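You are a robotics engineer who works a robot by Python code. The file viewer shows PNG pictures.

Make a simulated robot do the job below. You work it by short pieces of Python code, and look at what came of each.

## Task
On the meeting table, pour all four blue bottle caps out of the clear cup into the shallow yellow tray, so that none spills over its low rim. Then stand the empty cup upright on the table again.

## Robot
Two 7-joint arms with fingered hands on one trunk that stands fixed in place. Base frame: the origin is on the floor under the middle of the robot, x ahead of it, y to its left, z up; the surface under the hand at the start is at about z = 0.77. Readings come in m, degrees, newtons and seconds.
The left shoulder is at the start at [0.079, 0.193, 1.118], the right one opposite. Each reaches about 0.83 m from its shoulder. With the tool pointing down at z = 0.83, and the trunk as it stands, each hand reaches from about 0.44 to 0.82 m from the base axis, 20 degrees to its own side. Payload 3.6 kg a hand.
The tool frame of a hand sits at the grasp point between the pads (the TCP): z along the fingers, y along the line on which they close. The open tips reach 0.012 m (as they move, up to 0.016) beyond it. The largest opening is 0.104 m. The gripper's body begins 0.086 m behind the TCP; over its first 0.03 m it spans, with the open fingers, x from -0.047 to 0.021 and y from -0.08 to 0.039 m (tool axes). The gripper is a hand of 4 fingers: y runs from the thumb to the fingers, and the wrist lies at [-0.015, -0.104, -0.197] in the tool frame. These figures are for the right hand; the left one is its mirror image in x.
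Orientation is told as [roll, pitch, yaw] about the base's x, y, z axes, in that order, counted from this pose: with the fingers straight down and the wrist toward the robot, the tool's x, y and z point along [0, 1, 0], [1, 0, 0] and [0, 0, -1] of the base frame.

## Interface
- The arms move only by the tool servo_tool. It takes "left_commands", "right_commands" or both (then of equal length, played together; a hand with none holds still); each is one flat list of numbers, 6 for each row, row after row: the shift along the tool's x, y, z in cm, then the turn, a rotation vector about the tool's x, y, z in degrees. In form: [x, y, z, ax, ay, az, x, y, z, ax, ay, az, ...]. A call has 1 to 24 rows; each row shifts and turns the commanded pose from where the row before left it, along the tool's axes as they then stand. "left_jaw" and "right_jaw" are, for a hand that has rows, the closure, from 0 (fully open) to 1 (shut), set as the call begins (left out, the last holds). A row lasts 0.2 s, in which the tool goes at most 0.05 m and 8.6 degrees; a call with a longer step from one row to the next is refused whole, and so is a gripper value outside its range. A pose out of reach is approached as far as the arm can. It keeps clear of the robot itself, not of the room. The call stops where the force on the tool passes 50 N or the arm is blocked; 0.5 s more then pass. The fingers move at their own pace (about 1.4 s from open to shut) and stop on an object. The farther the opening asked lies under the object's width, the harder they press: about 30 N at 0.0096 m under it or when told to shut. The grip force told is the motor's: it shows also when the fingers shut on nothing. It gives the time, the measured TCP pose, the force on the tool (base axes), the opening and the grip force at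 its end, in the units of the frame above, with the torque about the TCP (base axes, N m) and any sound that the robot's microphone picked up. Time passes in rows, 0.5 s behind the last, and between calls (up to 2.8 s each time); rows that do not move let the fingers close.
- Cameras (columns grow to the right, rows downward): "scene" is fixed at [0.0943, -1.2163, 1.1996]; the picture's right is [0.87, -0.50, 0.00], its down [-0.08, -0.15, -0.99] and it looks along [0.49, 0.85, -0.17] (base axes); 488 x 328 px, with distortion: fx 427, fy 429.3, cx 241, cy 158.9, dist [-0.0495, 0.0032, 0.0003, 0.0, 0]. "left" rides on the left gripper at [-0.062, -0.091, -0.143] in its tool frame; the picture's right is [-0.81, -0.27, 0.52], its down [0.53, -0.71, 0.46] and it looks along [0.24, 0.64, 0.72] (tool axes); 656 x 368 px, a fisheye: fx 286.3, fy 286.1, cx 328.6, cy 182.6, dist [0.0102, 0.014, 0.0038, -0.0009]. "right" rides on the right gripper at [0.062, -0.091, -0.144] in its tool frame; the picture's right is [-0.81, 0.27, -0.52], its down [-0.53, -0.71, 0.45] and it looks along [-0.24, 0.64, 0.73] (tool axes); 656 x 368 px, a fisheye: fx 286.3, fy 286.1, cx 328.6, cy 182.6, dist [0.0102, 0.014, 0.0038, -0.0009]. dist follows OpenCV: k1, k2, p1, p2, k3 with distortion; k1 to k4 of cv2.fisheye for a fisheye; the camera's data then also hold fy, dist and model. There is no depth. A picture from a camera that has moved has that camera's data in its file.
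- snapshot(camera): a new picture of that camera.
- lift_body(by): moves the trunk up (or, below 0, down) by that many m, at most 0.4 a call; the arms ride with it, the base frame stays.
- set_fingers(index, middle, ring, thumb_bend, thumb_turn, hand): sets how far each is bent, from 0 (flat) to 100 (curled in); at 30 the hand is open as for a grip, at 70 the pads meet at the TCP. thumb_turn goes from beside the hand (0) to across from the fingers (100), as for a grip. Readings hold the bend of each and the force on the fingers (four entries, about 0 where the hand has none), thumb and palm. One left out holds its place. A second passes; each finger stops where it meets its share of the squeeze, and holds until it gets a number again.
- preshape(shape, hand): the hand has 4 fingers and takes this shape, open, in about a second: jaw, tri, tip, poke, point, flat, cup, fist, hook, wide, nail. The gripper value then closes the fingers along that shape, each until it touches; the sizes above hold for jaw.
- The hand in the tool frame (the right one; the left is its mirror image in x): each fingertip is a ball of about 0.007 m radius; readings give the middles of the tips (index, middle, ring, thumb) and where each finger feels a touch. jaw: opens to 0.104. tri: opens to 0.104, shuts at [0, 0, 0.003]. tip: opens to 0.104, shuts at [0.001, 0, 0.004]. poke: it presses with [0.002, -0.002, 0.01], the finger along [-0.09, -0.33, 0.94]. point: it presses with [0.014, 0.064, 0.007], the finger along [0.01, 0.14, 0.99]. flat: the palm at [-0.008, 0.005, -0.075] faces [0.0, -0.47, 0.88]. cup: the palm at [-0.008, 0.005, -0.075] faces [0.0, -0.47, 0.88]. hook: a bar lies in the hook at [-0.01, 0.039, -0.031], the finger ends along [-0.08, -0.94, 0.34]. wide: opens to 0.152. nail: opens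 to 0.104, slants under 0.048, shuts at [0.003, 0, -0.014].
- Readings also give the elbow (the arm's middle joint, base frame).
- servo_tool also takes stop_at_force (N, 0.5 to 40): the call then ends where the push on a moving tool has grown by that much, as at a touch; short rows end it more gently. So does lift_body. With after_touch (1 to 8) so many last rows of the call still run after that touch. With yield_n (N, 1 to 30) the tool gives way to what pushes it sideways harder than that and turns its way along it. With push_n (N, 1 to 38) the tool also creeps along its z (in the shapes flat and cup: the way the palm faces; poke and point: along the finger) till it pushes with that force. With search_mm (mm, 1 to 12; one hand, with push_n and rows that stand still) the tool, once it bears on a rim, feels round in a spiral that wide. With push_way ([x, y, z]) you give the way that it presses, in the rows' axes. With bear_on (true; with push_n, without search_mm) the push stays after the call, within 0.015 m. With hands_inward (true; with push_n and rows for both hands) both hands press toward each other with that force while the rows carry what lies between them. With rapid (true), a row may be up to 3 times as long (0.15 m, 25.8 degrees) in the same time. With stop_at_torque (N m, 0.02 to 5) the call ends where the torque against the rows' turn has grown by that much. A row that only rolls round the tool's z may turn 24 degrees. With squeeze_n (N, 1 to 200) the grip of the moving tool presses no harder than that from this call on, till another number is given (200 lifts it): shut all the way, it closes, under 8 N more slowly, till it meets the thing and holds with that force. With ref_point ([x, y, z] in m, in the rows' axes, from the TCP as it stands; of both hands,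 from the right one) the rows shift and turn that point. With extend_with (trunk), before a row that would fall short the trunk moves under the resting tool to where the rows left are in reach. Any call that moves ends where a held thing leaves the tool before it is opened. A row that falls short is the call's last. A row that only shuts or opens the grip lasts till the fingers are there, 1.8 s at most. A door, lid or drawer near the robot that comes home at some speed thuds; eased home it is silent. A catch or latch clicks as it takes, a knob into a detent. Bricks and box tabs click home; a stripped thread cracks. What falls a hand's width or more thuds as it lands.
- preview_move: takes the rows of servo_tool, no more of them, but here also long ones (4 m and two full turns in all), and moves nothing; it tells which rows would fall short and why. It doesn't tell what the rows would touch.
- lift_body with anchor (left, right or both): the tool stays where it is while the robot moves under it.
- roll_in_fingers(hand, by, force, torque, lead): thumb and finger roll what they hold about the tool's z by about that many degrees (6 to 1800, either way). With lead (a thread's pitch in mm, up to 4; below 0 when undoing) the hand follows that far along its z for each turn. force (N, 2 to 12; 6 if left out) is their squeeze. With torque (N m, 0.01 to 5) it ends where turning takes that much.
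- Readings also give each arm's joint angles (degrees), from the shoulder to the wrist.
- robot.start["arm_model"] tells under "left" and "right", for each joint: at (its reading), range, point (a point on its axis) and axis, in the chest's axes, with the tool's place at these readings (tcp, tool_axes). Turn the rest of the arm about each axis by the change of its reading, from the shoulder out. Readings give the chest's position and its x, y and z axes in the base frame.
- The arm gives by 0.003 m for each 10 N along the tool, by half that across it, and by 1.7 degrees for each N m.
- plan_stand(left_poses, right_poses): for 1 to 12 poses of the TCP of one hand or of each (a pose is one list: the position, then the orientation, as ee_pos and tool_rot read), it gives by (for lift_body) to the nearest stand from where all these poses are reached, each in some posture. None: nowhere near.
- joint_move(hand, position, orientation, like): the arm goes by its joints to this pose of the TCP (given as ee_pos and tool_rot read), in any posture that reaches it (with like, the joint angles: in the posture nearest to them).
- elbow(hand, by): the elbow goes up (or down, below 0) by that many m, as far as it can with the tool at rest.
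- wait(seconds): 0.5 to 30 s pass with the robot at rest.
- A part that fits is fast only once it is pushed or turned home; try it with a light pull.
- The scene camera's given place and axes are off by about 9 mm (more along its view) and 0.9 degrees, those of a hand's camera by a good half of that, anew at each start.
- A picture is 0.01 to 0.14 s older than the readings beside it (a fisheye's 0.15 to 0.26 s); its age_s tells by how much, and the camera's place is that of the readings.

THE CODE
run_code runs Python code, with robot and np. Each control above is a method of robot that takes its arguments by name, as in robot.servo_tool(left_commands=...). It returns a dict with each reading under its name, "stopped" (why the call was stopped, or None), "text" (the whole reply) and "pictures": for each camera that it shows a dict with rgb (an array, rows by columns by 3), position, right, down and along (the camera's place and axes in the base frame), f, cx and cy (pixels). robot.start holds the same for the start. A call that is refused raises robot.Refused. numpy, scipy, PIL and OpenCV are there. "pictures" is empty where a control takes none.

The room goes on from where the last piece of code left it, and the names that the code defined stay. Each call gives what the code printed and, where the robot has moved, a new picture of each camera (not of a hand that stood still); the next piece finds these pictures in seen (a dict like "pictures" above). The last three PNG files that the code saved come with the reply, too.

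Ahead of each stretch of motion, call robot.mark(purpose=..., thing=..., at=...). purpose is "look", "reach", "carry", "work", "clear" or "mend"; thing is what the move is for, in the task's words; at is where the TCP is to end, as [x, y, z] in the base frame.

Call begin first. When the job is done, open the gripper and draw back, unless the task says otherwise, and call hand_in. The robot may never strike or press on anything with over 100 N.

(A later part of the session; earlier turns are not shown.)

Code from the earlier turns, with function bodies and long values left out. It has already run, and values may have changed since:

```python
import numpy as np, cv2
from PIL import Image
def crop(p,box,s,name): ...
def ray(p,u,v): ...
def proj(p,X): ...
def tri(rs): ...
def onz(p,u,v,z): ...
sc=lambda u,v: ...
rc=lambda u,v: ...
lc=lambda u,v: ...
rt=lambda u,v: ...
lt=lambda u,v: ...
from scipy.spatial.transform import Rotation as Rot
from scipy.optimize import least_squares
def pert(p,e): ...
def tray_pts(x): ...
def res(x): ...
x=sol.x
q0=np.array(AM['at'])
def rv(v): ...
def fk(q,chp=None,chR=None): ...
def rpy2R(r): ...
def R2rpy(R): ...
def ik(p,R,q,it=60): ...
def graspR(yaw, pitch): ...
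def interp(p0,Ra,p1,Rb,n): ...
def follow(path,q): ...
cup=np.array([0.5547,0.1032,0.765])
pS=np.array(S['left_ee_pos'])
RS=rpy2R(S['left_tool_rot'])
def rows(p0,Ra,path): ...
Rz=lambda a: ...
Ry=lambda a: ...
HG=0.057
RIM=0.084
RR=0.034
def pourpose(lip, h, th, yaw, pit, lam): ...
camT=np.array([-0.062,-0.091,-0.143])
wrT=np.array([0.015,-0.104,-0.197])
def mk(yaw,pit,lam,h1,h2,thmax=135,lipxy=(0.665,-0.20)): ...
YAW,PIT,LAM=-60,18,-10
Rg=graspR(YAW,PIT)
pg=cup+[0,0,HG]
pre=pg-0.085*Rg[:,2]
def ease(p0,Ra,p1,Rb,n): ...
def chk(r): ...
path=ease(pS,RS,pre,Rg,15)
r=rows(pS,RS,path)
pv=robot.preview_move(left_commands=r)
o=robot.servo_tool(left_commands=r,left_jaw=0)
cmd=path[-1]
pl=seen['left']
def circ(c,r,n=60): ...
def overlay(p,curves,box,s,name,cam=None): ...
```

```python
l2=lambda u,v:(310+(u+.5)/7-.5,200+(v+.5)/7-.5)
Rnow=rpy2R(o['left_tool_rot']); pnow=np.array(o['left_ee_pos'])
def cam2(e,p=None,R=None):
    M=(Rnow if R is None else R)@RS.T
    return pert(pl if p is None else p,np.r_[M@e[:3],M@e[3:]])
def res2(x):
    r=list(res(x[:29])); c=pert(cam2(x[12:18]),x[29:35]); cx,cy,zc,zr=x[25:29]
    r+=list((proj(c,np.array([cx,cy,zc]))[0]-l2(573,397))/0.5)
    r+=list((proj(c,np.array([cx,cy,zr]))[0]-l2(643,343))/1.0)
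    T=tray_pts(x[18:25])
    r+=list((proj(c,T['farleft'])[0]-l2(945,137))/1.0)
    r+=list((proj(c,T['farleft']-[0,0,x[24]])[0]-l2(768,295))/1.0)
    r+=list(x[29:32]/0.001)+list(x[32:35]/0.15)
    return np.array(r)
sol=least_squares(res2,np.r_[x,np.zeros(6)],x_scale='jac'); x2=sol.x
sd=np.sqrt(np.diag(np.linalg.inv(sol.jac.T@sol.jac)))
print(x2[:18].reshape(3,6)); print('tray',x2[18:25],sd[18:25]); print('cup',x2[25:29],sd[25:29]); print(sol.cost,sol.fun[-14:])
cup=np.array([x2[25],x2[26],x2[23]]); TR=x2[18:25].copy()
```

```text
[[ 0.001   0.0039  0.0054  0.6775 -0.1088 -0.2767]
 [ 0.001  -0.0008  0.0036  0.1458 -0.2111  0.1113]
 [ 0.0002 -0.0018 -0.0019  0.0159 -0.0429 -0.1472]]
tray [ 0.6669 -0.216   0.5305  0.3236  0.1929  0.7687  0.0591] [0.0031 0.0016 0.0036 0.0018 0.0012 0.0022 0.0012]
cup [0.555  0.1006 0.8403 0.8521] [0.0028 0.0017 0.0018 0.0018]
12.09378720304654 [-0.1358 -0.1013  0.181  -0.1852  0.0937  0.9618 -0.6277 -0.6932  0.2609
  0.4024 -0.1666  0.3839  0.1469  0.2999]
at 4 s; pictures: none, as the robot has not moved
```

```python
HG=0.055; ZT=cup[2]
pg=cup+[0,0,HG]-0.001*np.array([np.cos(np.radians(YAW)),np.sin(np.radians(YAW)),0])
L=np.array([0.68,-0.195,ZT])
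test=[(pg,Rg),(pg+[0,0,0.09],Rg)]
test+=interp(*test[-1],*pourpose(L+[0,0,0.14],-105,45,YAW,PIT,LAM),3)
for th,hz,h in[(70,0.10,-120),(90,0.075,-132),(105,0.065,-141),(120,0.06,-150),(135,0.06,-155),(150,0.06,-155)]:
    test.append(pourpose(L+[0,0,hz],h,th,YAW,PIT,LAM)); p,R=test[-1]; print(th,p.round(3),'cam',(p+R@camT).round(3),'wr',(p+R@wrT).round(3))
pv=robot.preview_move(left_commands=rows(*cmd,test)); print(pv['text'])
assert 'every row is in reach' in pv['text']
path=ease(*cmd,pg,Rg,7); r=rows(*cmd,path); chk(r)
robot.mark(purpose='reach',thing='clear cup',at=[float(v) for v in pg])
o=robot.servo_tool(left_commands=r); cmd=path[-1]
def show(o):
    print('stopped',o['stopped'],'t',o['t']); 
    for l in o['text'].split('\n'):
        if not l.startswith(('right','chest axes','trunk')): print(l)
print(o['left_ee_pos'],o['left_ft_force'],o['left_finger forces'],o['stopped'])
if o['stopped'] is None and max(o['left_finger forces'])<0.6:
    o=robot.servo_tool(left_commands=[0]*6,left_jaw=1,squeeze_n=12)
show(o)
```

```text
70 [ 0.699 -0.161  0.891] cam [ 0.573 -0.161  1.019] wr [ 0.589 -0.081  1.067]
90 [ 0.699 -0.173  0.878] cam [ 0.549 -0.177  0.977] wr [ 0.567 -0.117  1.049]
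105 [ 0.695 -0.183  0.874] cam [ 0.528 -0.176  0.943] wr [ 0.54  -0.134  1.027]
120 [ 0.687 -0.191  0.873] cam [ 0.512 -0.165  0.907] wr [ 0.51  -0.136  0.997]
135 [ 0.677 -0.196  0.873] cam [ 0.501 -0.157  0.871] wr [ 0.48  -0.138  0.961]
150 [ 0.666 -0.201  0.871] cam [ 0.495 -0.16   0.831] wr [ 0.454 -0.151  0.916]
every row is in reach
left fingertips at the last pose, as now bent (base frame): [[0.685, -0.258, 0.868], [0.689, -0.256, 0.885], [0.689, -0.256, 0.902], [0.652, -0.145, 0.864]]
7 rows; max step 1.83 0.0
[0.5546, 0.0983, 0.8234] [0.4, 0.1, 0.2] [0.1, 0.1, 0.0, 0.0, 0.1, 0.0] None
stopped None t 7.3
t: 7.3
left_ee_pos: [0.5545, 0.0988, 0.8235]
left_tool_rot: [-71.9, -0.1, 30.0]
left_ft_force: [0.2, 0.0, 0.0]
left_mean force: [-0.23, -0.08, 0.06]
left_moment: [0.01, 0.0, 0.0]
left_finger_gap: 0.0556
left_grasp_force: 11.6
left_shape: jaw
left_bend: [49.0, 49.0, 51.0, 48.0, 99.0]
left_finger forces: [3.5, 1.3, 1.3, 0.0, 5.9, 0.1]
left_fingertips: [[-0.0054, 0.0349, 0.0042], [0.0108, 0.0337, 0.0038], [0.0264, 0.0333, 0.0006], [-0.0001, -0.0363, 0.003]]
left_touch: [[-0.0056, 0.0301, 0.0047], [0.0098, 0.0283, 0.0031], [0.0262, 0.0268, 0.0006], [-0.001, -0.0313, 0.0017]]
left_joint angles: [32.0, 30.0, -20.4, 112.8, 12.1, -25.7, 95.4]
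left_elbow: [0.1091, 0.3368, 0.8414]
left joints allow a turn about the tool's z of: [330.0, -140.0]
chest position: [0.0625, 0.001, 1.1274]
at 7 s; pictures: scene, left
```

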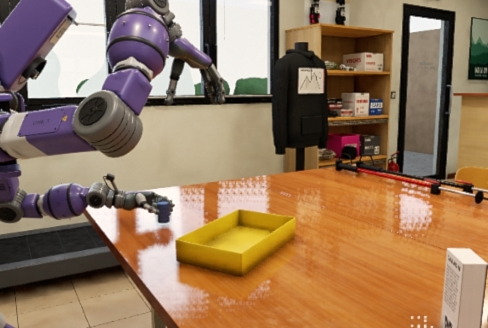

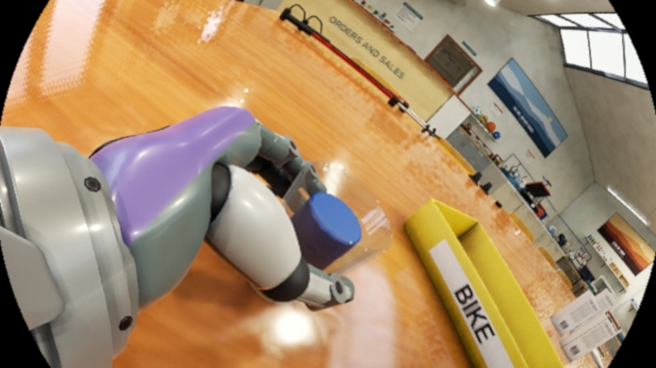

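```python
pgr=seen['left']; Rgr=rpy2R(o['left_tool_rot']); pgrasp=np.array(o['left_ee_pos'])
c=cam2(x2[12:18],pgr,Rgr)
overlay(pgr,[circ(cup+[0,0,.0834],.034),circ(cup,.025),circ(cup+[0,0,.0716],.0195)],np.array((260,140,420,320)),6,'b.png',c)
crop(seen['scene'],(90,160,210,250),8,'c.png')
```

```text
at 7 s; pictures: b.png, c.png
```

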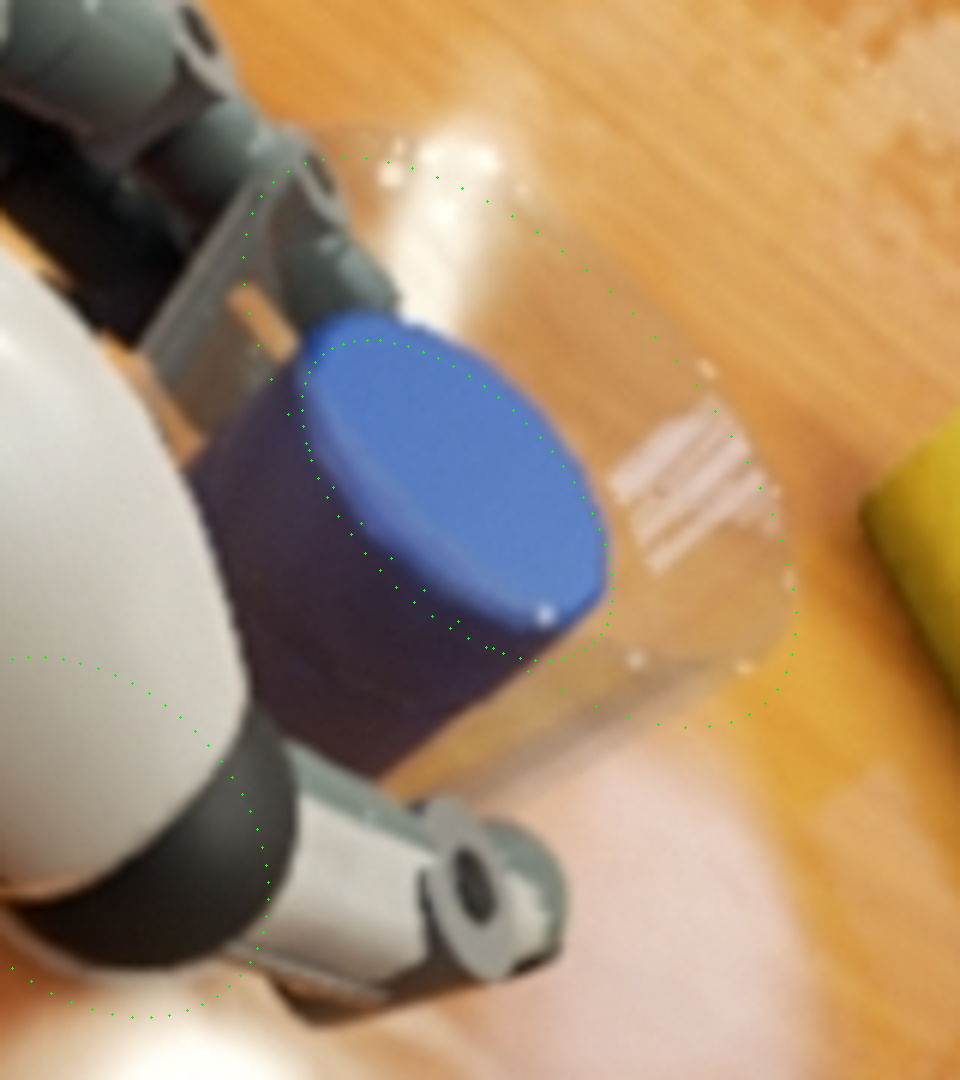

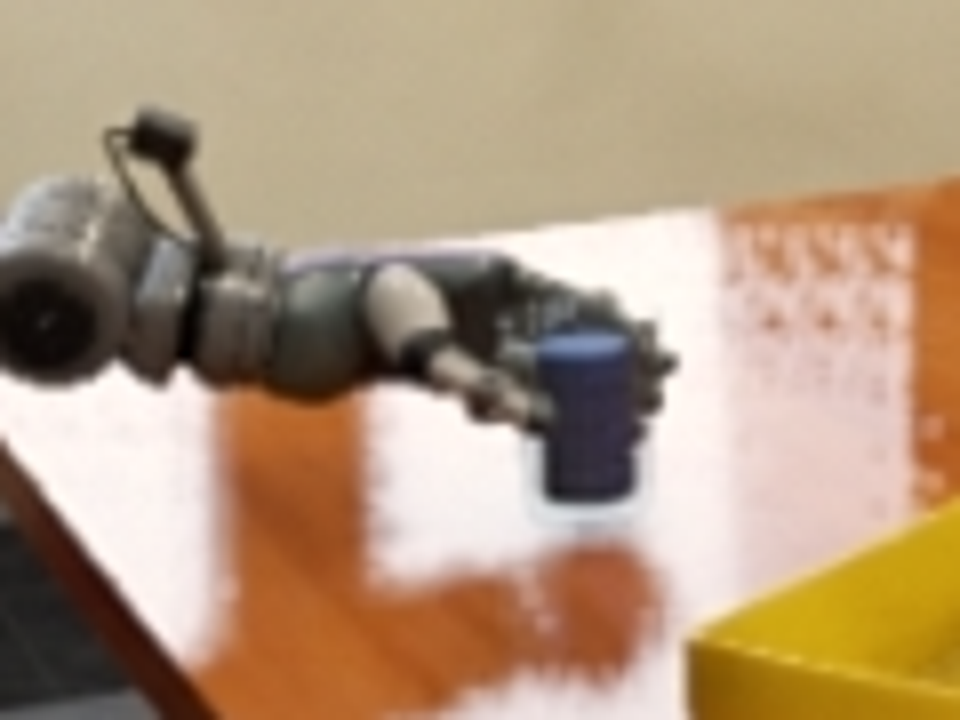

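```python
def bez(Pn,s):
    Pn=[np.array(p) for p in Pn]
    while len(Pn)>1: Pn=[a*(1-s)+b*s for a,b in zip(Pn[:-1],Pn[1:])]
    return Pn[0]
ss=lambda s:(lambda t:t*t*(3-2*t))(np.clip(s,0,1))
P1,R1=pourpose(L+[0,0,0.135],-105,45,YAW,PIT,LAM); print(P1)
path=[]
for t in np.linspace(0,1,19)[1:]:
    s=ss(t); p=bez([pg,pg+[0,0,0.15],P1+[-0.05,0.10,0.025],P1],s)
    h=(YAW+LAM)+(-105-(YAW+LAM))*ss((t-0.15)/0.85); th=45*ss((t-0.4)/0.6)
    R=Rz(h)@Ry(th)@graspR(-LAM,PIT); path.append((p,R))
    print(p.round(3),round(h),round(th),'cupbottom z',(p+Rz(h)@Ry(th)@np.array([0.025,0,-HG]))[2].round(3))
r=rows(*cmd,path); chk(r)
pv=robot.preview_move(left_commands=r); assert 'every row is in reach' in pv['text']
robot.mark(purpose='carry',thing='clear cup with the four blue bottle caps',at=[float(v) for v in P1])
o=robot.servo_tool(left_commands=r); cmd=path[-1]; show(o)
```

```text
[ 0.6915 -0.152   0.9073]
[0.555 0.101 0.828] -70 0 cupbottom z 0.773
[0.555 0.101 0.838] -70 0 cupbottom z 0.783
[0.556 0.099 0.854] -70 0 cupbottom z 0.799
[0.558 0.095 0.872] -71 0 cupbottom z 0.817
[0.563 0.087 0.89 ] -72 0 cupbottom z 0.835
[0.57  0.074 0.905] -74 0 cupbottom z 0.85
[0.579 0.057 0.918] -77 0 cupbottom z 0.863
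[0.591 0.036 0.927] -80 1 cupbottom z 0.871
[0.604 0.012 0.931] -83 3 cupbottom z 0.875
[ 0.619 -0.014  0.932] -86 8 cupbottom z 0.874
[ 0.633 -0.041  0.93 ] -90 13 cupbottom z 0.871
[ 0.647 -0.067  0.926] -93 19 cupbottom z 0.866
[ 0.66  -0.091  0.922] -96 25 cupbottom z 0.861
[ 0.671 -0.112  0.917] -99 31 cupbottom z 0.857
[ 0.68  -0.129  0.913] -101 37 cupbottom z 0.854
[ 0.686 -0.142  0.91 ] -103 41 cupbottom z 0.852
[ 0.69  -0.149  0.908] -105 44 cupbottom z 0.851
[ 0.692 -0.152  0.907] -105 45 cupbottom z 0.851
18 rows; max step 3.07 6.98
stopped None t 11.4
t: 11.4
left_ee_pos: [0.6911, -0.153, 0.9072]
left_tool_rot: [-27.4, -7.0, -7.8]
left_ft_force: [-1.1, 0.5, -1.1]
left_moment: [0.03, 0.02, 0.03]
left_finger_gap: 0.0525
left_grasp_force: 12.4
left_shape: jaw
left_bend: [49.0, 50.0, 51.0, 49.0, 100.0]
left_finger forces: [6.0, 3.4, 2.0, 0.0, 10.8, 0.0]
left_fingertips: [[-0.006, 0.0344, 0.0042], [0.011, 0.0334, 0.0032], [0.0268, 0.033, 0.0001], [-0.0002, -0.0357, 0.0035]]
left_touch: [[-0.0066, 0.0287, 0.0041], [0.0105, 0.0285, 0.0034], [0.0266, 0.0268, 0.0008], [0.0001, -0.0292, 0.001]]
left_joint angles: [100.4, -0.7, -59.5, 57.0, 42.8, -52.1, 51.2]
left_elbow: [0.3734, 0.1619, 1.018]
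left joints allow a turn about the tool's z of: [50.0, -50.0]
chest position: [0.0627, 0.0009, 1.1272]
at 11 s; pictures: scene, left
```

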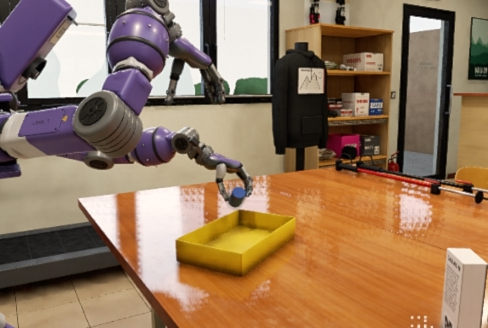

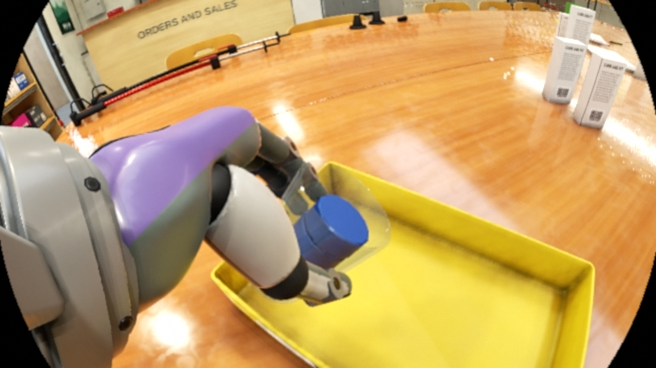

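```python
def cupcurves(o):
    R=rpy2R(o['left_tool_rot']); p=np.array(o['left_ee_pos']); M=R@Rgr.T
    return [(c-pgrasp)@M.T+p for c in [circ(cup+[0,0,.0834],.034),circ(cup,.025)]]
def traycurve():
    T=tray_pts(TR); k=['farleft','farright','nearright','nearleft','farleft']
    return np.vstack([np.linspace(T[a],T[b],40) for a,b in zip(k[:-1],k[1:])])
pc=seen['left']; c=cam2(x2[12:18],pc,rpy2R(o['left_tool_rot']))
overlay(pc,cupcurves(o),np.array((260,140,420,320)),6,'b.png',c)
overlay(pc,[traycurve()],np.array((0,0,656,368)),2,'a.png',c)
ths=np.r_[47,51,57,64,71,77,83,88,92,96,99,102,105,108,111,114,117,120,123,126,128,130]
from scipy.interpolate import PchipInterpolator as PC
hz=PC([45,70,90,105,120,135,150],[0.135,0.095,0.068,0.058,0.055,0.055,0.06]); hh=PC([45,70,90,105,120,135,150],[-105,-122,-135,-143,-150,-155,-157])
pp=lambda th:pourpose(L+[0,0,float(hz(th))],float(hh(th)),th,YAW,PIT,LAM)
path=[pp(t) for t in ths]; r=rows(*cmd,path); chk(r)
print(robot.preview_move(left_commands=r)['text'])
for t,(p,R) in zip(ths,path): print(t,p.round(3),'cam',(p+R@camT).round(3),'thumb',(p+R@np.array([0,-0.05,-0.02])).round(3))
```

```text
22 rows; max step 0.7 8.45
every row is in reach
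left fingertips at the last pose, as now bent (base frame): [[0.693, -0.228, 0.864], [0.701, -0.222, 0.879], [0.704, -0.218, 0.894], [0.672, -0.162, 0.861]]
47 [ 0.693 -0.152  0.905] cam [ 0.585 -0.129  1.048] thumb [ 0.643 -0.135  0.917]
51 [ 0.694 -0.153  0.902] cam [ 0.585 -0.134  1.044] thumb [ 0.645 -0.135  0.913]
57 [ 0.697 -0.156  0.896] cam [ 0.583 -0.142  1.036] thumb [ 0.649 -0.135  0.908]
64 [ 0.699 -0.159  0.891] cam [ 0.579 -0.151  1.025] thumb [ 0.652 -0.135  0.902]
71 [ 0.701 -0.163  0.885] cam [ 0.573 -0.158  1.012] thumb [ 0.655 -0.136  0.896]
77 [ 0.701 -0.166  0.88 ] cam [ 0.567 -0.163  1.   ] thumb [ 0.657 -0.138  0.891]
83 [ 0.701 -0.17   0.875] cam [ 0.559 -0.167  0.986] thumb [ 0.658 -0.14   0.886]
88 [ 0.701 -0.173  0.872] cam [ 0.553 -0.169  0.974] thumb [ 0.659 -0.141  0.882]
92 [ 0.7   -0.176  0.87 ] cam [ 0.547 -0.17   0.966] thumb [ 0.659 -0.142  0.88 ]
96 [ 0.699 -0.178  0.869] cam [ 0.541 -0.171  0.957] thumb [ 0.659 -0.144  0.878]
99 [ 0.698 -0.18   0.868] cam [ 0.537 -0.171  0.95 ] thumb [ 0.658 -0.145  0.877]
102 [ 0.697 -0.182  0.867] cam [ 0.533 -0.171  0.943] thumb [ 0.658 -0.146  0.876]
105 [ 0.695 -0.183  0.867] cam [ 0.529 -0.171  0.936] thumb [ 0.657 -0.147  0.875]
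108 [ 0.694 -0.185  0.867] cam [ 0.525 -0.17   0.93 ] thumb [ 0.656 -0.148  0.875]
111 [ 0.692 -0.187  0.867] cam [ 0.522 -0.169  0.923] thumb [ 0.655 -0.148  0.874]
114 [ 0.691 -0.188  0.867] cam [ 0.518 -0.168  0.916] thumb [ 0.654 -0.149  0.874]
117 [ 0.689 -0.19   0.867] cam [ 0.515 -0.167  0.909] thumb [ 0.653 -0.15   0.873]
120 [ 0.687 -0.191  0.868] cam [ 0.512 -0.165  0.902] thumb [ 0.652 -0.151  0.873]
123 [ 0.685 -0.192  0.868] cam [ 0.509 -0.164  0.895] thumb [ 0.65  -0.151  0.873]
126 [ 0.683 -0.193  0.868] cam [ 0.506 -0.162  0.888] thumb [ 0.649 -0.152  0.873]
128 [ 0.682 -0.194  0.868] cam [ 0.505 -0.161  0.883] thumb [ 0.648 -0.152  0.872]
130 [ 0.68  -0.195  0.868] cam [ 0.504 -0.16   0.878] thumb [ 0.647 -0.153  0.872]
at 11 s; pictures: scene, b.png, a.png
```

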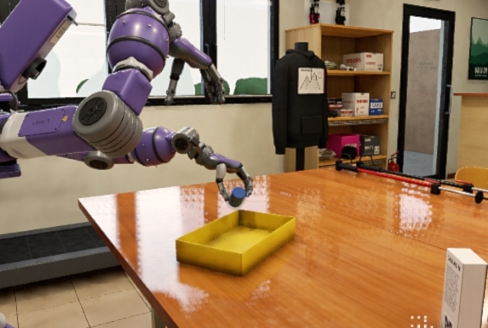

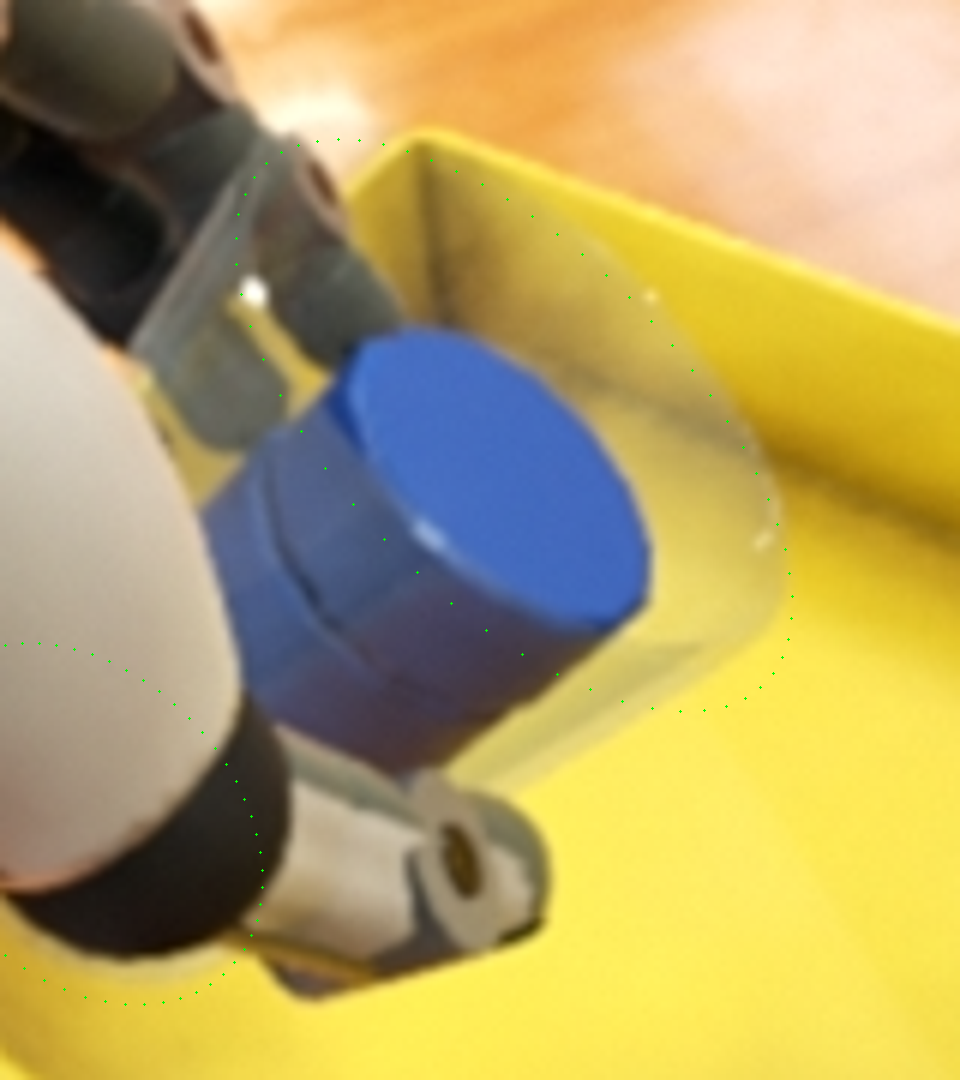

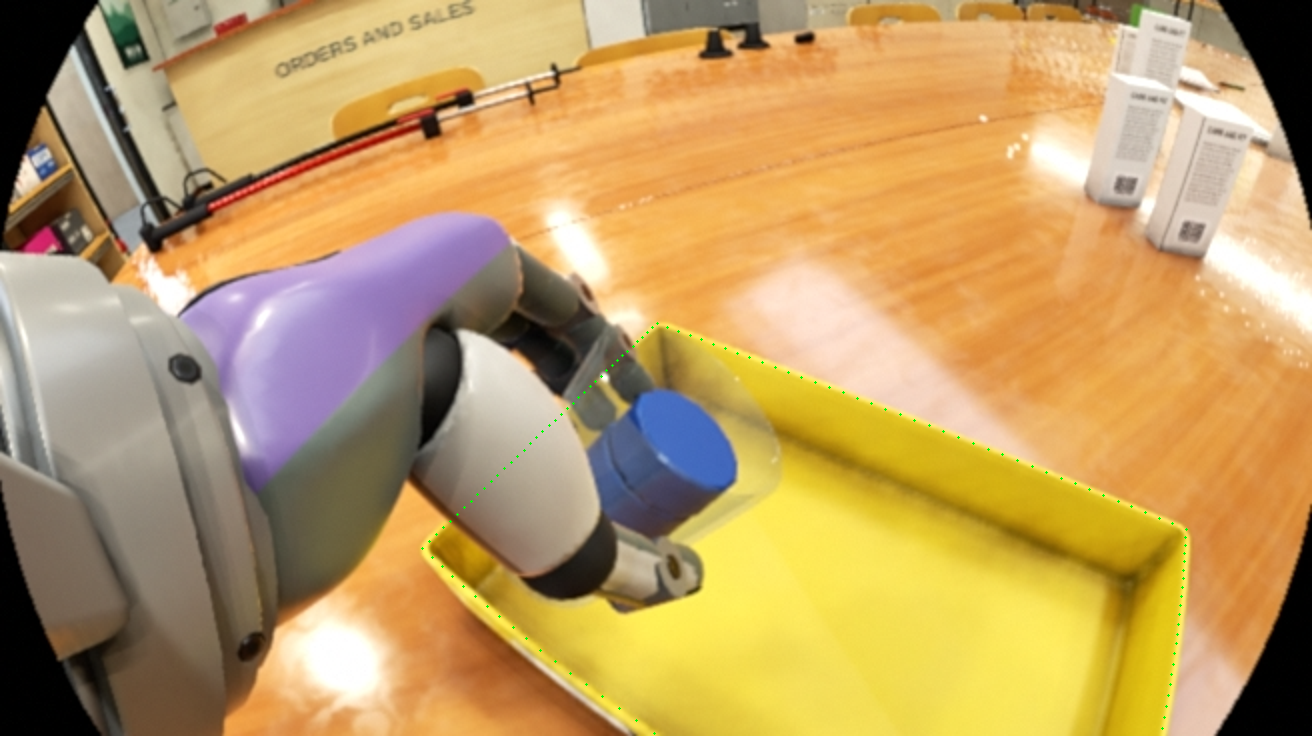

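```python
robot.mark(purpose='work',thing='pour the four blue bottle caps into the yellow tray',at=[float(v) for v in path[-1][0]])
o=robot.servo_tool(left_commands=r+[0]*12); cmd=path[-1]; show(o)
```

```text
stopped None t 16.3
t: 16.3
left_ee_pos: [0.6807, -0.1966, 0.8666]
left_tool_rot: [58.3, -7.8, -70.1]
left_ft_force: [0.7, 1.2, -0.8]
left_mean force: [-0.18, -0.32, -0.43]
left_moment: [0.02, 0.01, 0.0]
left_finger_gap: 0.052
left_grasp_force: 11.9
left_shape: jaw
left_bend: [49.0, 50.0, 51.0, 51.0, 100.0]
left_finger forces: [6.3, 3.6, 1.8, 0.1, 10.8, 0.0]
left_fingertips: [[-0.006, 0.0344, 0.0042], [0.011, 0.0334, 0.0032], [0.0268, 0.033, 0.0001], [-0.0002, -0.0357, 0.0035]]
left_touch: [[-0.0056, 0.0294, 0.0038], [0.0117, 0.0285, 0.0028], [0.0255, 0.0267, 0.0023], [0.0011, -0.0303, 0.0009]]
left_joint angles: [103.7, -8.4, -94.0, 59.9, 3.0, -45.7, 21.1]
left_elbow: [0.37, 0.1215, 1.0234]
left joints allow a turn about the tool's z of: [50.0, -50.0]
chest position: [0.0612, 0.0002, 1.1302]
at 16 s; pictures: scene, left
```

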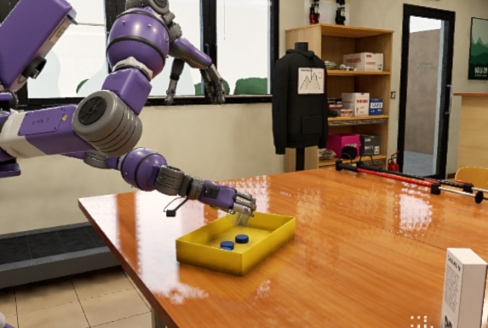

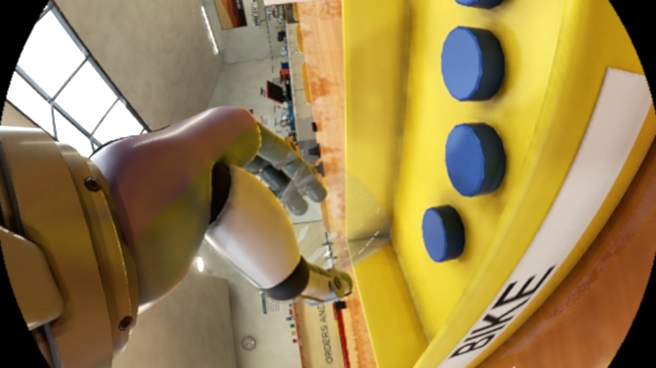

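```python
p0,Ra=cmd; Pe=pg+[0,0,0.012]
def trap(t,a=0.14,b=0.2):
    u=np.linspace(0,1,1001); v=np.minimum(1,np.minimum(u/a,(1-u)/b)); c=np.cumsum(v); c-=c[0]; return np.interp(t,u,c/c[-1])
hb=PC([0,45,70,90,105,120,135],[-70,-103,-121,-135,-143,-150,-155.]) 
path=[]
n=24
for t in np.linspace(0,1,n+1)[1:]:
    th=130*(1-trap(min(1,t/0.92),0.1,0.14)); h=float(hb(th))+(float(hh(130))-float(hb(130)))*th/130
    s=trap(t,0.3,0.25)
    p=bez([p0,p0+[0,0.02,0.09],np.array([0.62,-0.02,0.96]),pg+[0,0,0.14],Pe],s)
    Rc=Rz(h)@Ry(th); R=Rc@graspR(-LAM,PIT); path.append((p,R))
    low=min((p+Rc@np.array(v))[2] for v in([0.025,0,-HG],[0.034,0,RIM-HG]))
    print(p.round(3),round(h),round(th),'low',round(low,3),'cam z',(p+R@camT)[2].round(3))
r=rows(*cmd,path); chk(r)
pv=robot.preview_move(left_commands=r); print(pv['text'])
```

```text
[ 0.68  -0.194  0.87 ] -153 128 low 0.825 cam z 0.883
[ 0.68  -0.193  0.874] -152 124 low 0.83 cam z 0.899
[ 0.68  -0.191  0.881] -149 117 low 0.837 cam z 0.922
[ 0.679 -0.187  0.889] -146 111 low 0.847 cam z 0.946
[ 0.677 -0.179  0.9  ] -143 104 low 0.86 cam z 0.971
[ 0.673 -0.168  0.91 ] -139 97 low 0.873 cam z 0.996
[ 0.668 -0.153  0.921] -135 90 low 0.887 cam z 1.019
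[ 0.661 -0.133  0.931] -131 84 low 0.9 cam z 1.04
[ 0.652 -0.111  0.938] -126 77 low 0.901 cam z 1.058
[ 0.642 -0.088  0.943] -121 70 low 0.901 cam z 1.071
[ 0.632 -0.063  0.946] -117 64 low 0.899 cam z 1.081
[ 0.622 -0.039  0.947] -112 57 low 0.896 cam z 1.087
[ 0.611 -0.014  0.946] -107 50 low 0.892 cam z 1.088
[0.6   0.009 0.943] -102 44 low 0.886 cam z 1.086
[0.59  0.031 0.937] -97 37 low 0.878 cam z 1.079
[0.58  0.05  0.929] -92 30 low 0.869 cam z 1.068
[0.572 0.068 0.917] -87 24 low 0.857 cam z 1.052
[0.565 0.082 0.903] -82 17 low 0.843 cam z 1.03
[0.56  0.092 0.886] -78 10 low 0.828 cam z 1.005
[0.557 0.097 0.87 ] -73 5 low 0.814 cam z 0.981
[0.555 0.1   0.856] -71 1 low 0.801 cam z 0.961
[0.555 0.101 0.845] -70 0 low 0.79 cam z 0.948
[0.555 0.101 0.838] -70 0 low 0.783 cam z 0.941
[0.554 0.102 0.836] -70 0 low 0.781 cam z 0.939
24 rows; max step 2.69 8.31
every row is in reach
left fingertips at the last pose, as now bent (base frame): [[0.587, 0.113, 0.839], [0.583, 0.117, 0.823], [0.578, 0.124, 0.809], [0.526, 0.081, 0.833]]
at 16 s; pictures: scene
```

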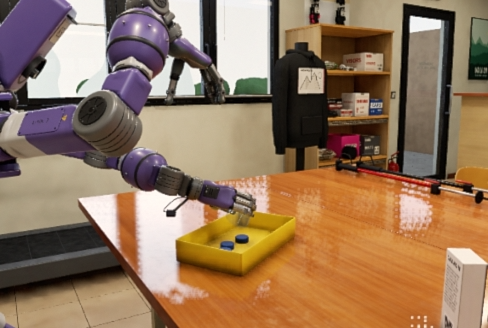

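```python
s=robot.snapshot(camera='right'); pr=s['pictures']['right']; crop(pr,(110,90,330,320),4,'a.png')
```

```text
at 16 s; pictures: a.png
```

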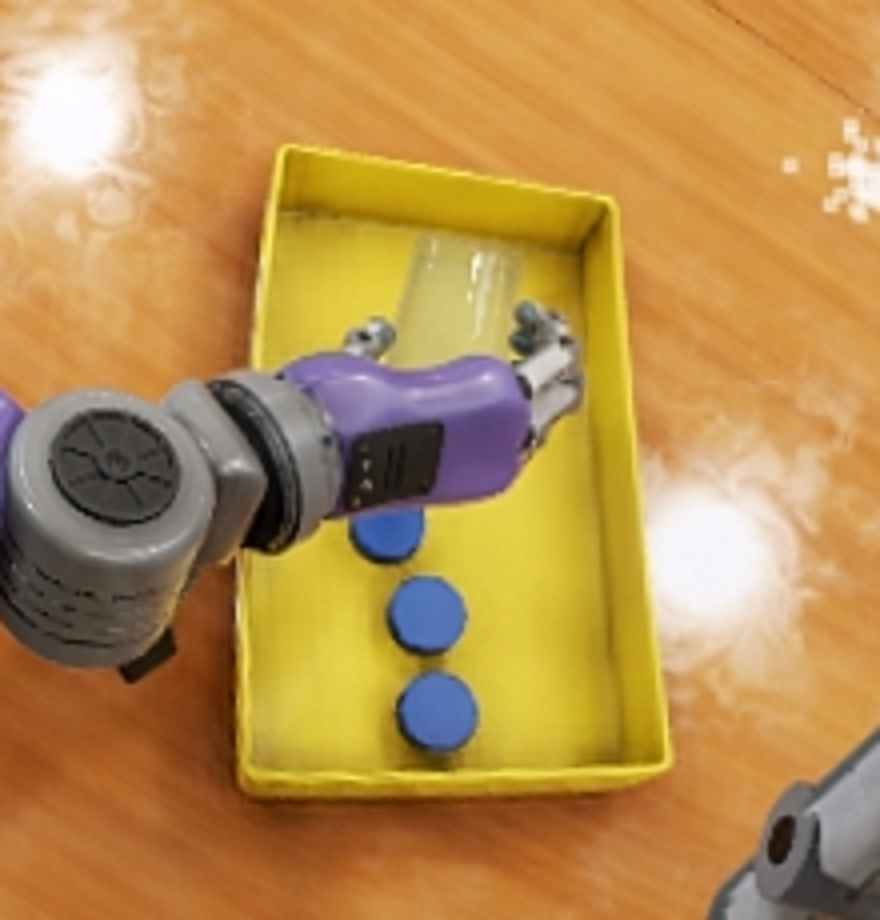

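```python
robot.mark(purpose='carry',thing='empty clear cup',at=[float(v) for v in pg])
o=robot.servo_tool(left_commands=r); cmd=path[-1]; show(o)
pc=robot.snapshot(camera='left')['pictures']['left']; c=cam2(x2[12:18],pc,rpy2R(o['left_tool_rot']))
overlay(pc,cupcurves(o),np.array((260,140,420,320)),6,'b.png',c)
pr=robot.snapshot(camera='right')['pictures']['right']; crop(pr,(0,90,330,320),3,'a.png')
crop(robot.snapshot(camera='scene')['pictures']['scene'],(90,160,210,250),8,'c.png')
```

```text
stopped None t 21.5
t: 21.5
left_ee_pos: [0.5552, 0.1021, 0.8332]
left_tool_rot: [-72.2, 0.0, 30.2]
left_ft_force: [0.7, -0.6, -0.3]
left_moment: [-0.01, 0.03, -0.04]
left_finger_gap: 0.0521
left_grasp_force: 12.3
left_shape: jaw
left_bend: [49.0, 50.0, 51.0, 50.0, 100.0]
left_finger forces: [6.2, 3.7, 1.7, 0.0, 10.6, 0.0]
left_fingertips: [[-0.006, 0.0344, 0.0042], [0.011, 0.0334, 0.0032], [0.0268, 0.033, 0.0001], [-0.0002, -0.0357, 0.0035]]
left_touch: [[-0.0066, 0.0293, 0.0035], [0.0108, 0.0279, 0.0033], [0.0262, 0.0272, 0.0014], [0.0006, -0.0296, 0.0012]]
left_joint angles: [35.3, 36.0, -25.8, 114.3, 4.2, -26.4, 109.7]
left_elbow: [0.1236, 0.3657, 0.8609]
left joints allow a turn about the tool's z of: [330.0, -140.0]
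chest position: [0.061, -0.0006, 1.1269]
at 22 s; pictures: scene, left, b.png, a.png, c.png
```

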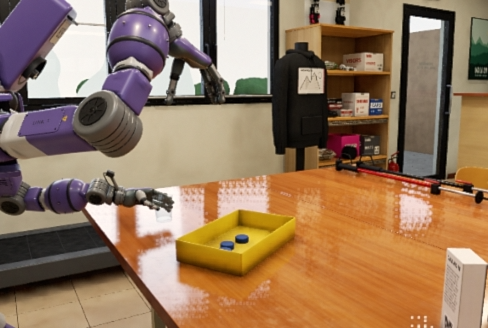

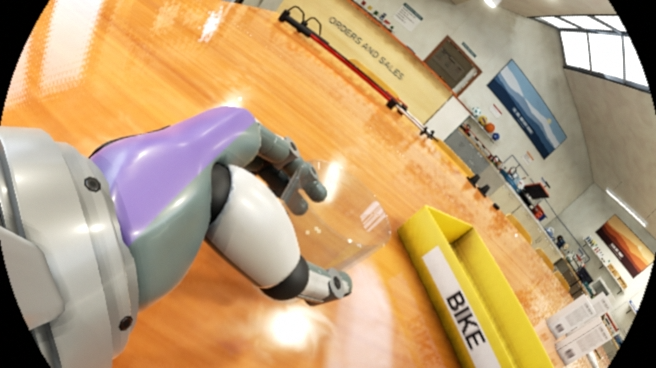

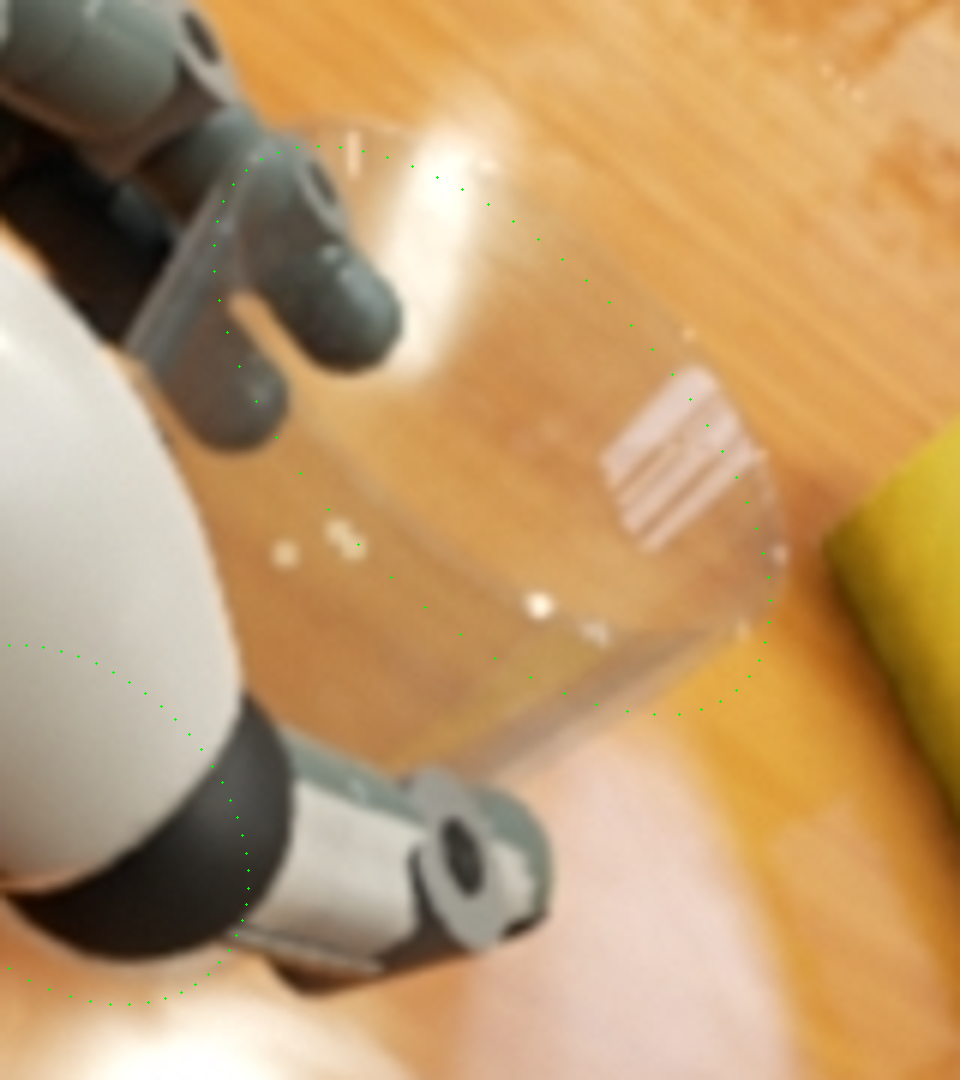

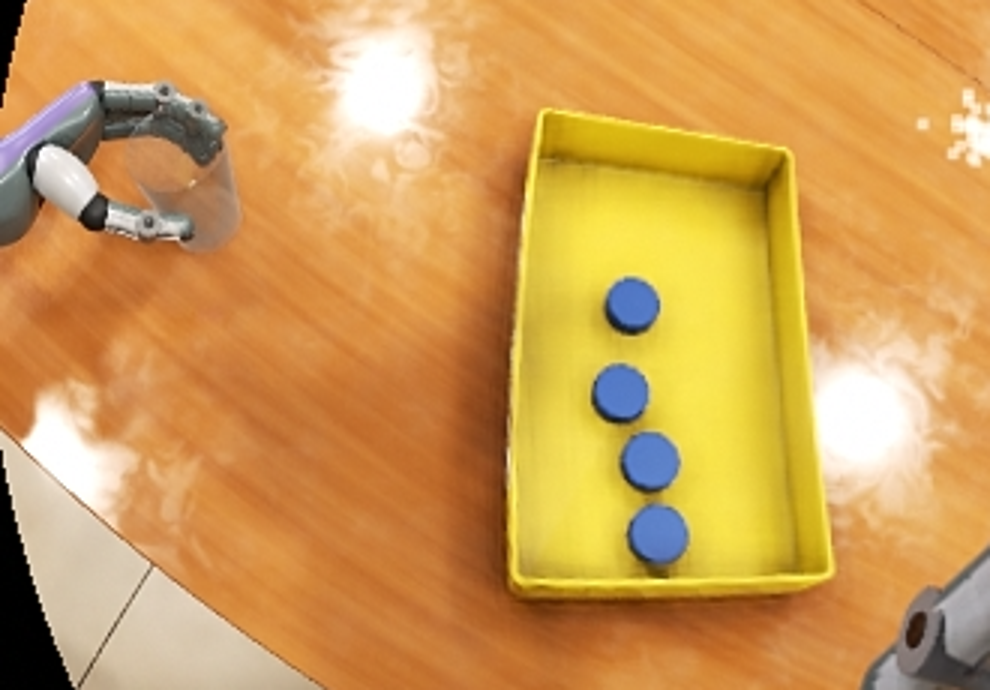

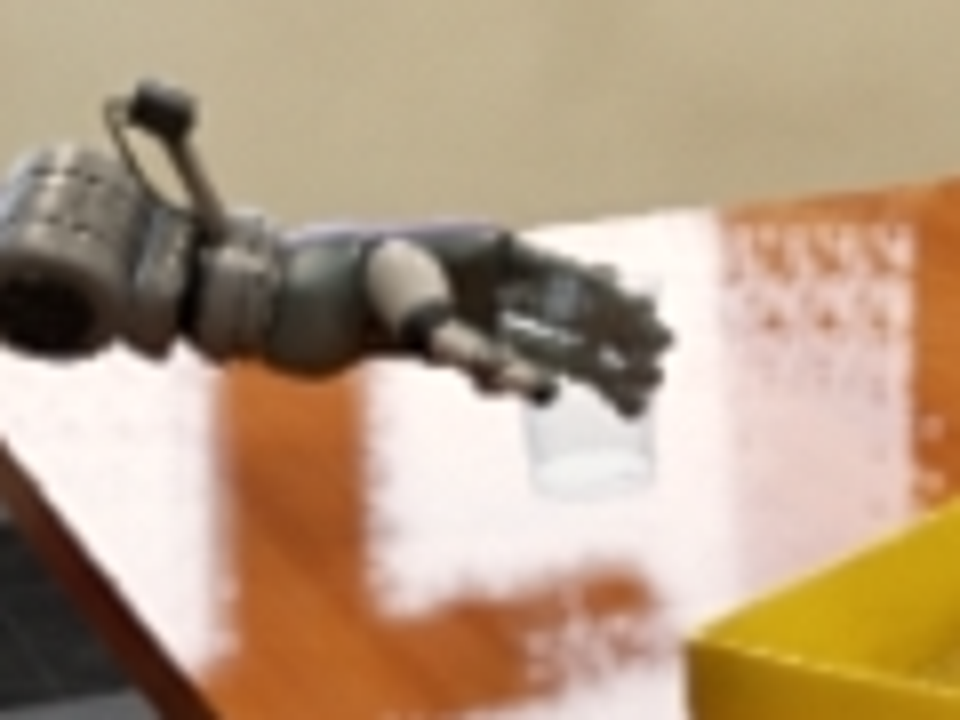

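```python
path=[(cmd[0]-[0,0,d],Rg) for d in(0.003,0.006,0.008,0.010,0.0115,0.013,0.0145)]
o=robot.servo_tool(left_commands=rows(*cmd,path),stop_at_force=2.5); show(o)
```

```text
stopped stopped in row 7 (left hand): the force on the tool changed by as much as was asked; the commanded pose now lies on the row's line, as far along as the tool got t 23.5
t: 23.5
left_ee_pos: [0.5553, 0.1003, 0.8235]
left_tool_rot: [-72.0, 0.0, 30.2]
left_ft_force: [0.0, 0.8, 1.5]
left_moment: [0.02, 0.0, 0.03]
left_finger_gap: 0.0521
left_grasp_force: 12.0
left_shape: jaw
left_bend: [49.0, 50.0, 51.0, 50.0, 100.0]
left_finger forces: [6.4, 3.3, 1.9, 0.0, 10.5, 0.0]
left_fingertips: [[-0.006, 0.0344, 0.0042], [0.011, 0.0334, 0.0032], [0.0268, 0.033, 0.0001], [-0.0002, -0.0357, 0.0035]]
left_touch: [[-0.0066, 0.03, 0.004], [0.0108, 0.0292, 0.003], [0.0266, 0.0265, 0.0017], [0.0007, -0.0296, 0.0008]]
left_joint angles: [34.6, 35.0, -25.8, 112.6, 3.6, -24.7, 109.1]
left_elbow: [0.1175, 0.3614, 0.8602]
left joints allow a turn about the tool's z of: [330.0, -140.0]
chest position: [0.0609, -0.0006, 1.1269]
stopped in row 7 (left hand): the force on the tool changed by as much as was asked; the commanded pose now lies on the row's line, as far along as the tool got
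at 24 s; pictures: scene, left
```

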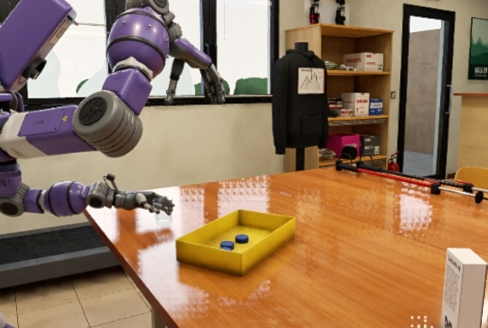

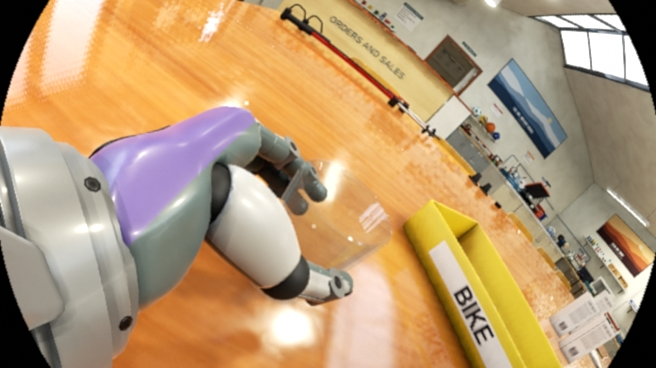

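```python
p0=np.array(o['left_ee_pos']); 
Pe=p0-0.115*Rg[:,2]+[0,0,0.085]
path=[(bez([p0,p0-0.07*Rg[:,2],p0-0.11*Rg[:,2]+[0,0,0.01],Pe],ss(t)),Rg) for t in np.linspace(0,1,11)[1:]]
r=rows(p0,Rg,path); chk(r)
pv=robot.preview_move(left_commands=r); print(pv['text']); assert 'every row is in reach' in pv['text']
robot.mark(purpose='clear',thing='empty clear cup',at=[float(v) for v in Pe])
o=robot.servo_tool(left_commands=[0]*6,left_jaw=0); print(o['left_finger_gap'],o['left_finger forces'])
if o['left_finger_gap']>0.095:
    o=robot.servo_tool(left_commands=r)
show(o)
pc=robot.snapshot(camera='left')['pictures']['left']; c=cam2(x2[12:18],pc,rpy2R(o['left_tool_rot']))
overlay(pc,[circ(cup+[0,0,.0834],.034),circ(cup,.025)],np.array((240,200,440,368)),5,'b.png',c)
pr=robot.snapshot(camera='right')['pictures']['right']; crop(pr,(0,90,330,320),3,'a.png')
crop(robot.snapshot(camera='scene')['pictures']['scene'],(130,170,310,290),6,'c.png')
```

```text
10 rows; max step 2.32 0.0
every row is in reach
left fingertips at the last pose, as now bent (base frame): [[0.532, 0.207, 0.948], [0.529, 0.211, 0.932], [0.523, 0.219, 0.918], [0.471, 0.175, 0.942]]
0.0946 [0.0, 0.1, 0.0, 0.0, 0.0, 0.0]
stopped None t 28.7
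t: 28.7
left_ee_pos: [0.5554, 0.1002, 0.8234]
left_tool_rot: [-72.1, 0.1, 30.2]
left_ft_force: [-0.5, -0.6, 0.1]
left_mean force: [0.06, -0.02, 0.13]
left_moment: [0.02, 0.01, 0.01]
left_finger_gap: 0.0946
left_grasp_force: 0.1
left_shape: jaw
left_bend: [31.0, 30.0, 30.0, 35.0, 97.0]
left_finger forces: [0.0, 0.1, 0.0, 0.0, 0.0, 0.0]
left_fingertips: [[-0.0073, 0.0587, 0.0026], [0.0125, 0.0587, 0.0023], [0.0267, 0.06, 0.0005], [0.0002, -0.0589, 0.0013]]
left_joint angles: [34.6, 35.0, -25.8, 112.6, 3.6, -24.7, 109.1]
left_elbow: [0.1175, 0.3614, 0.8602]
left joints allow a turn about the tool's z of: [330.0, -140.0]
chest position: [0.061, -0.0006, 1.1269]
at 30 s; pictures: scene, left, b.png, a.png, c.png
```

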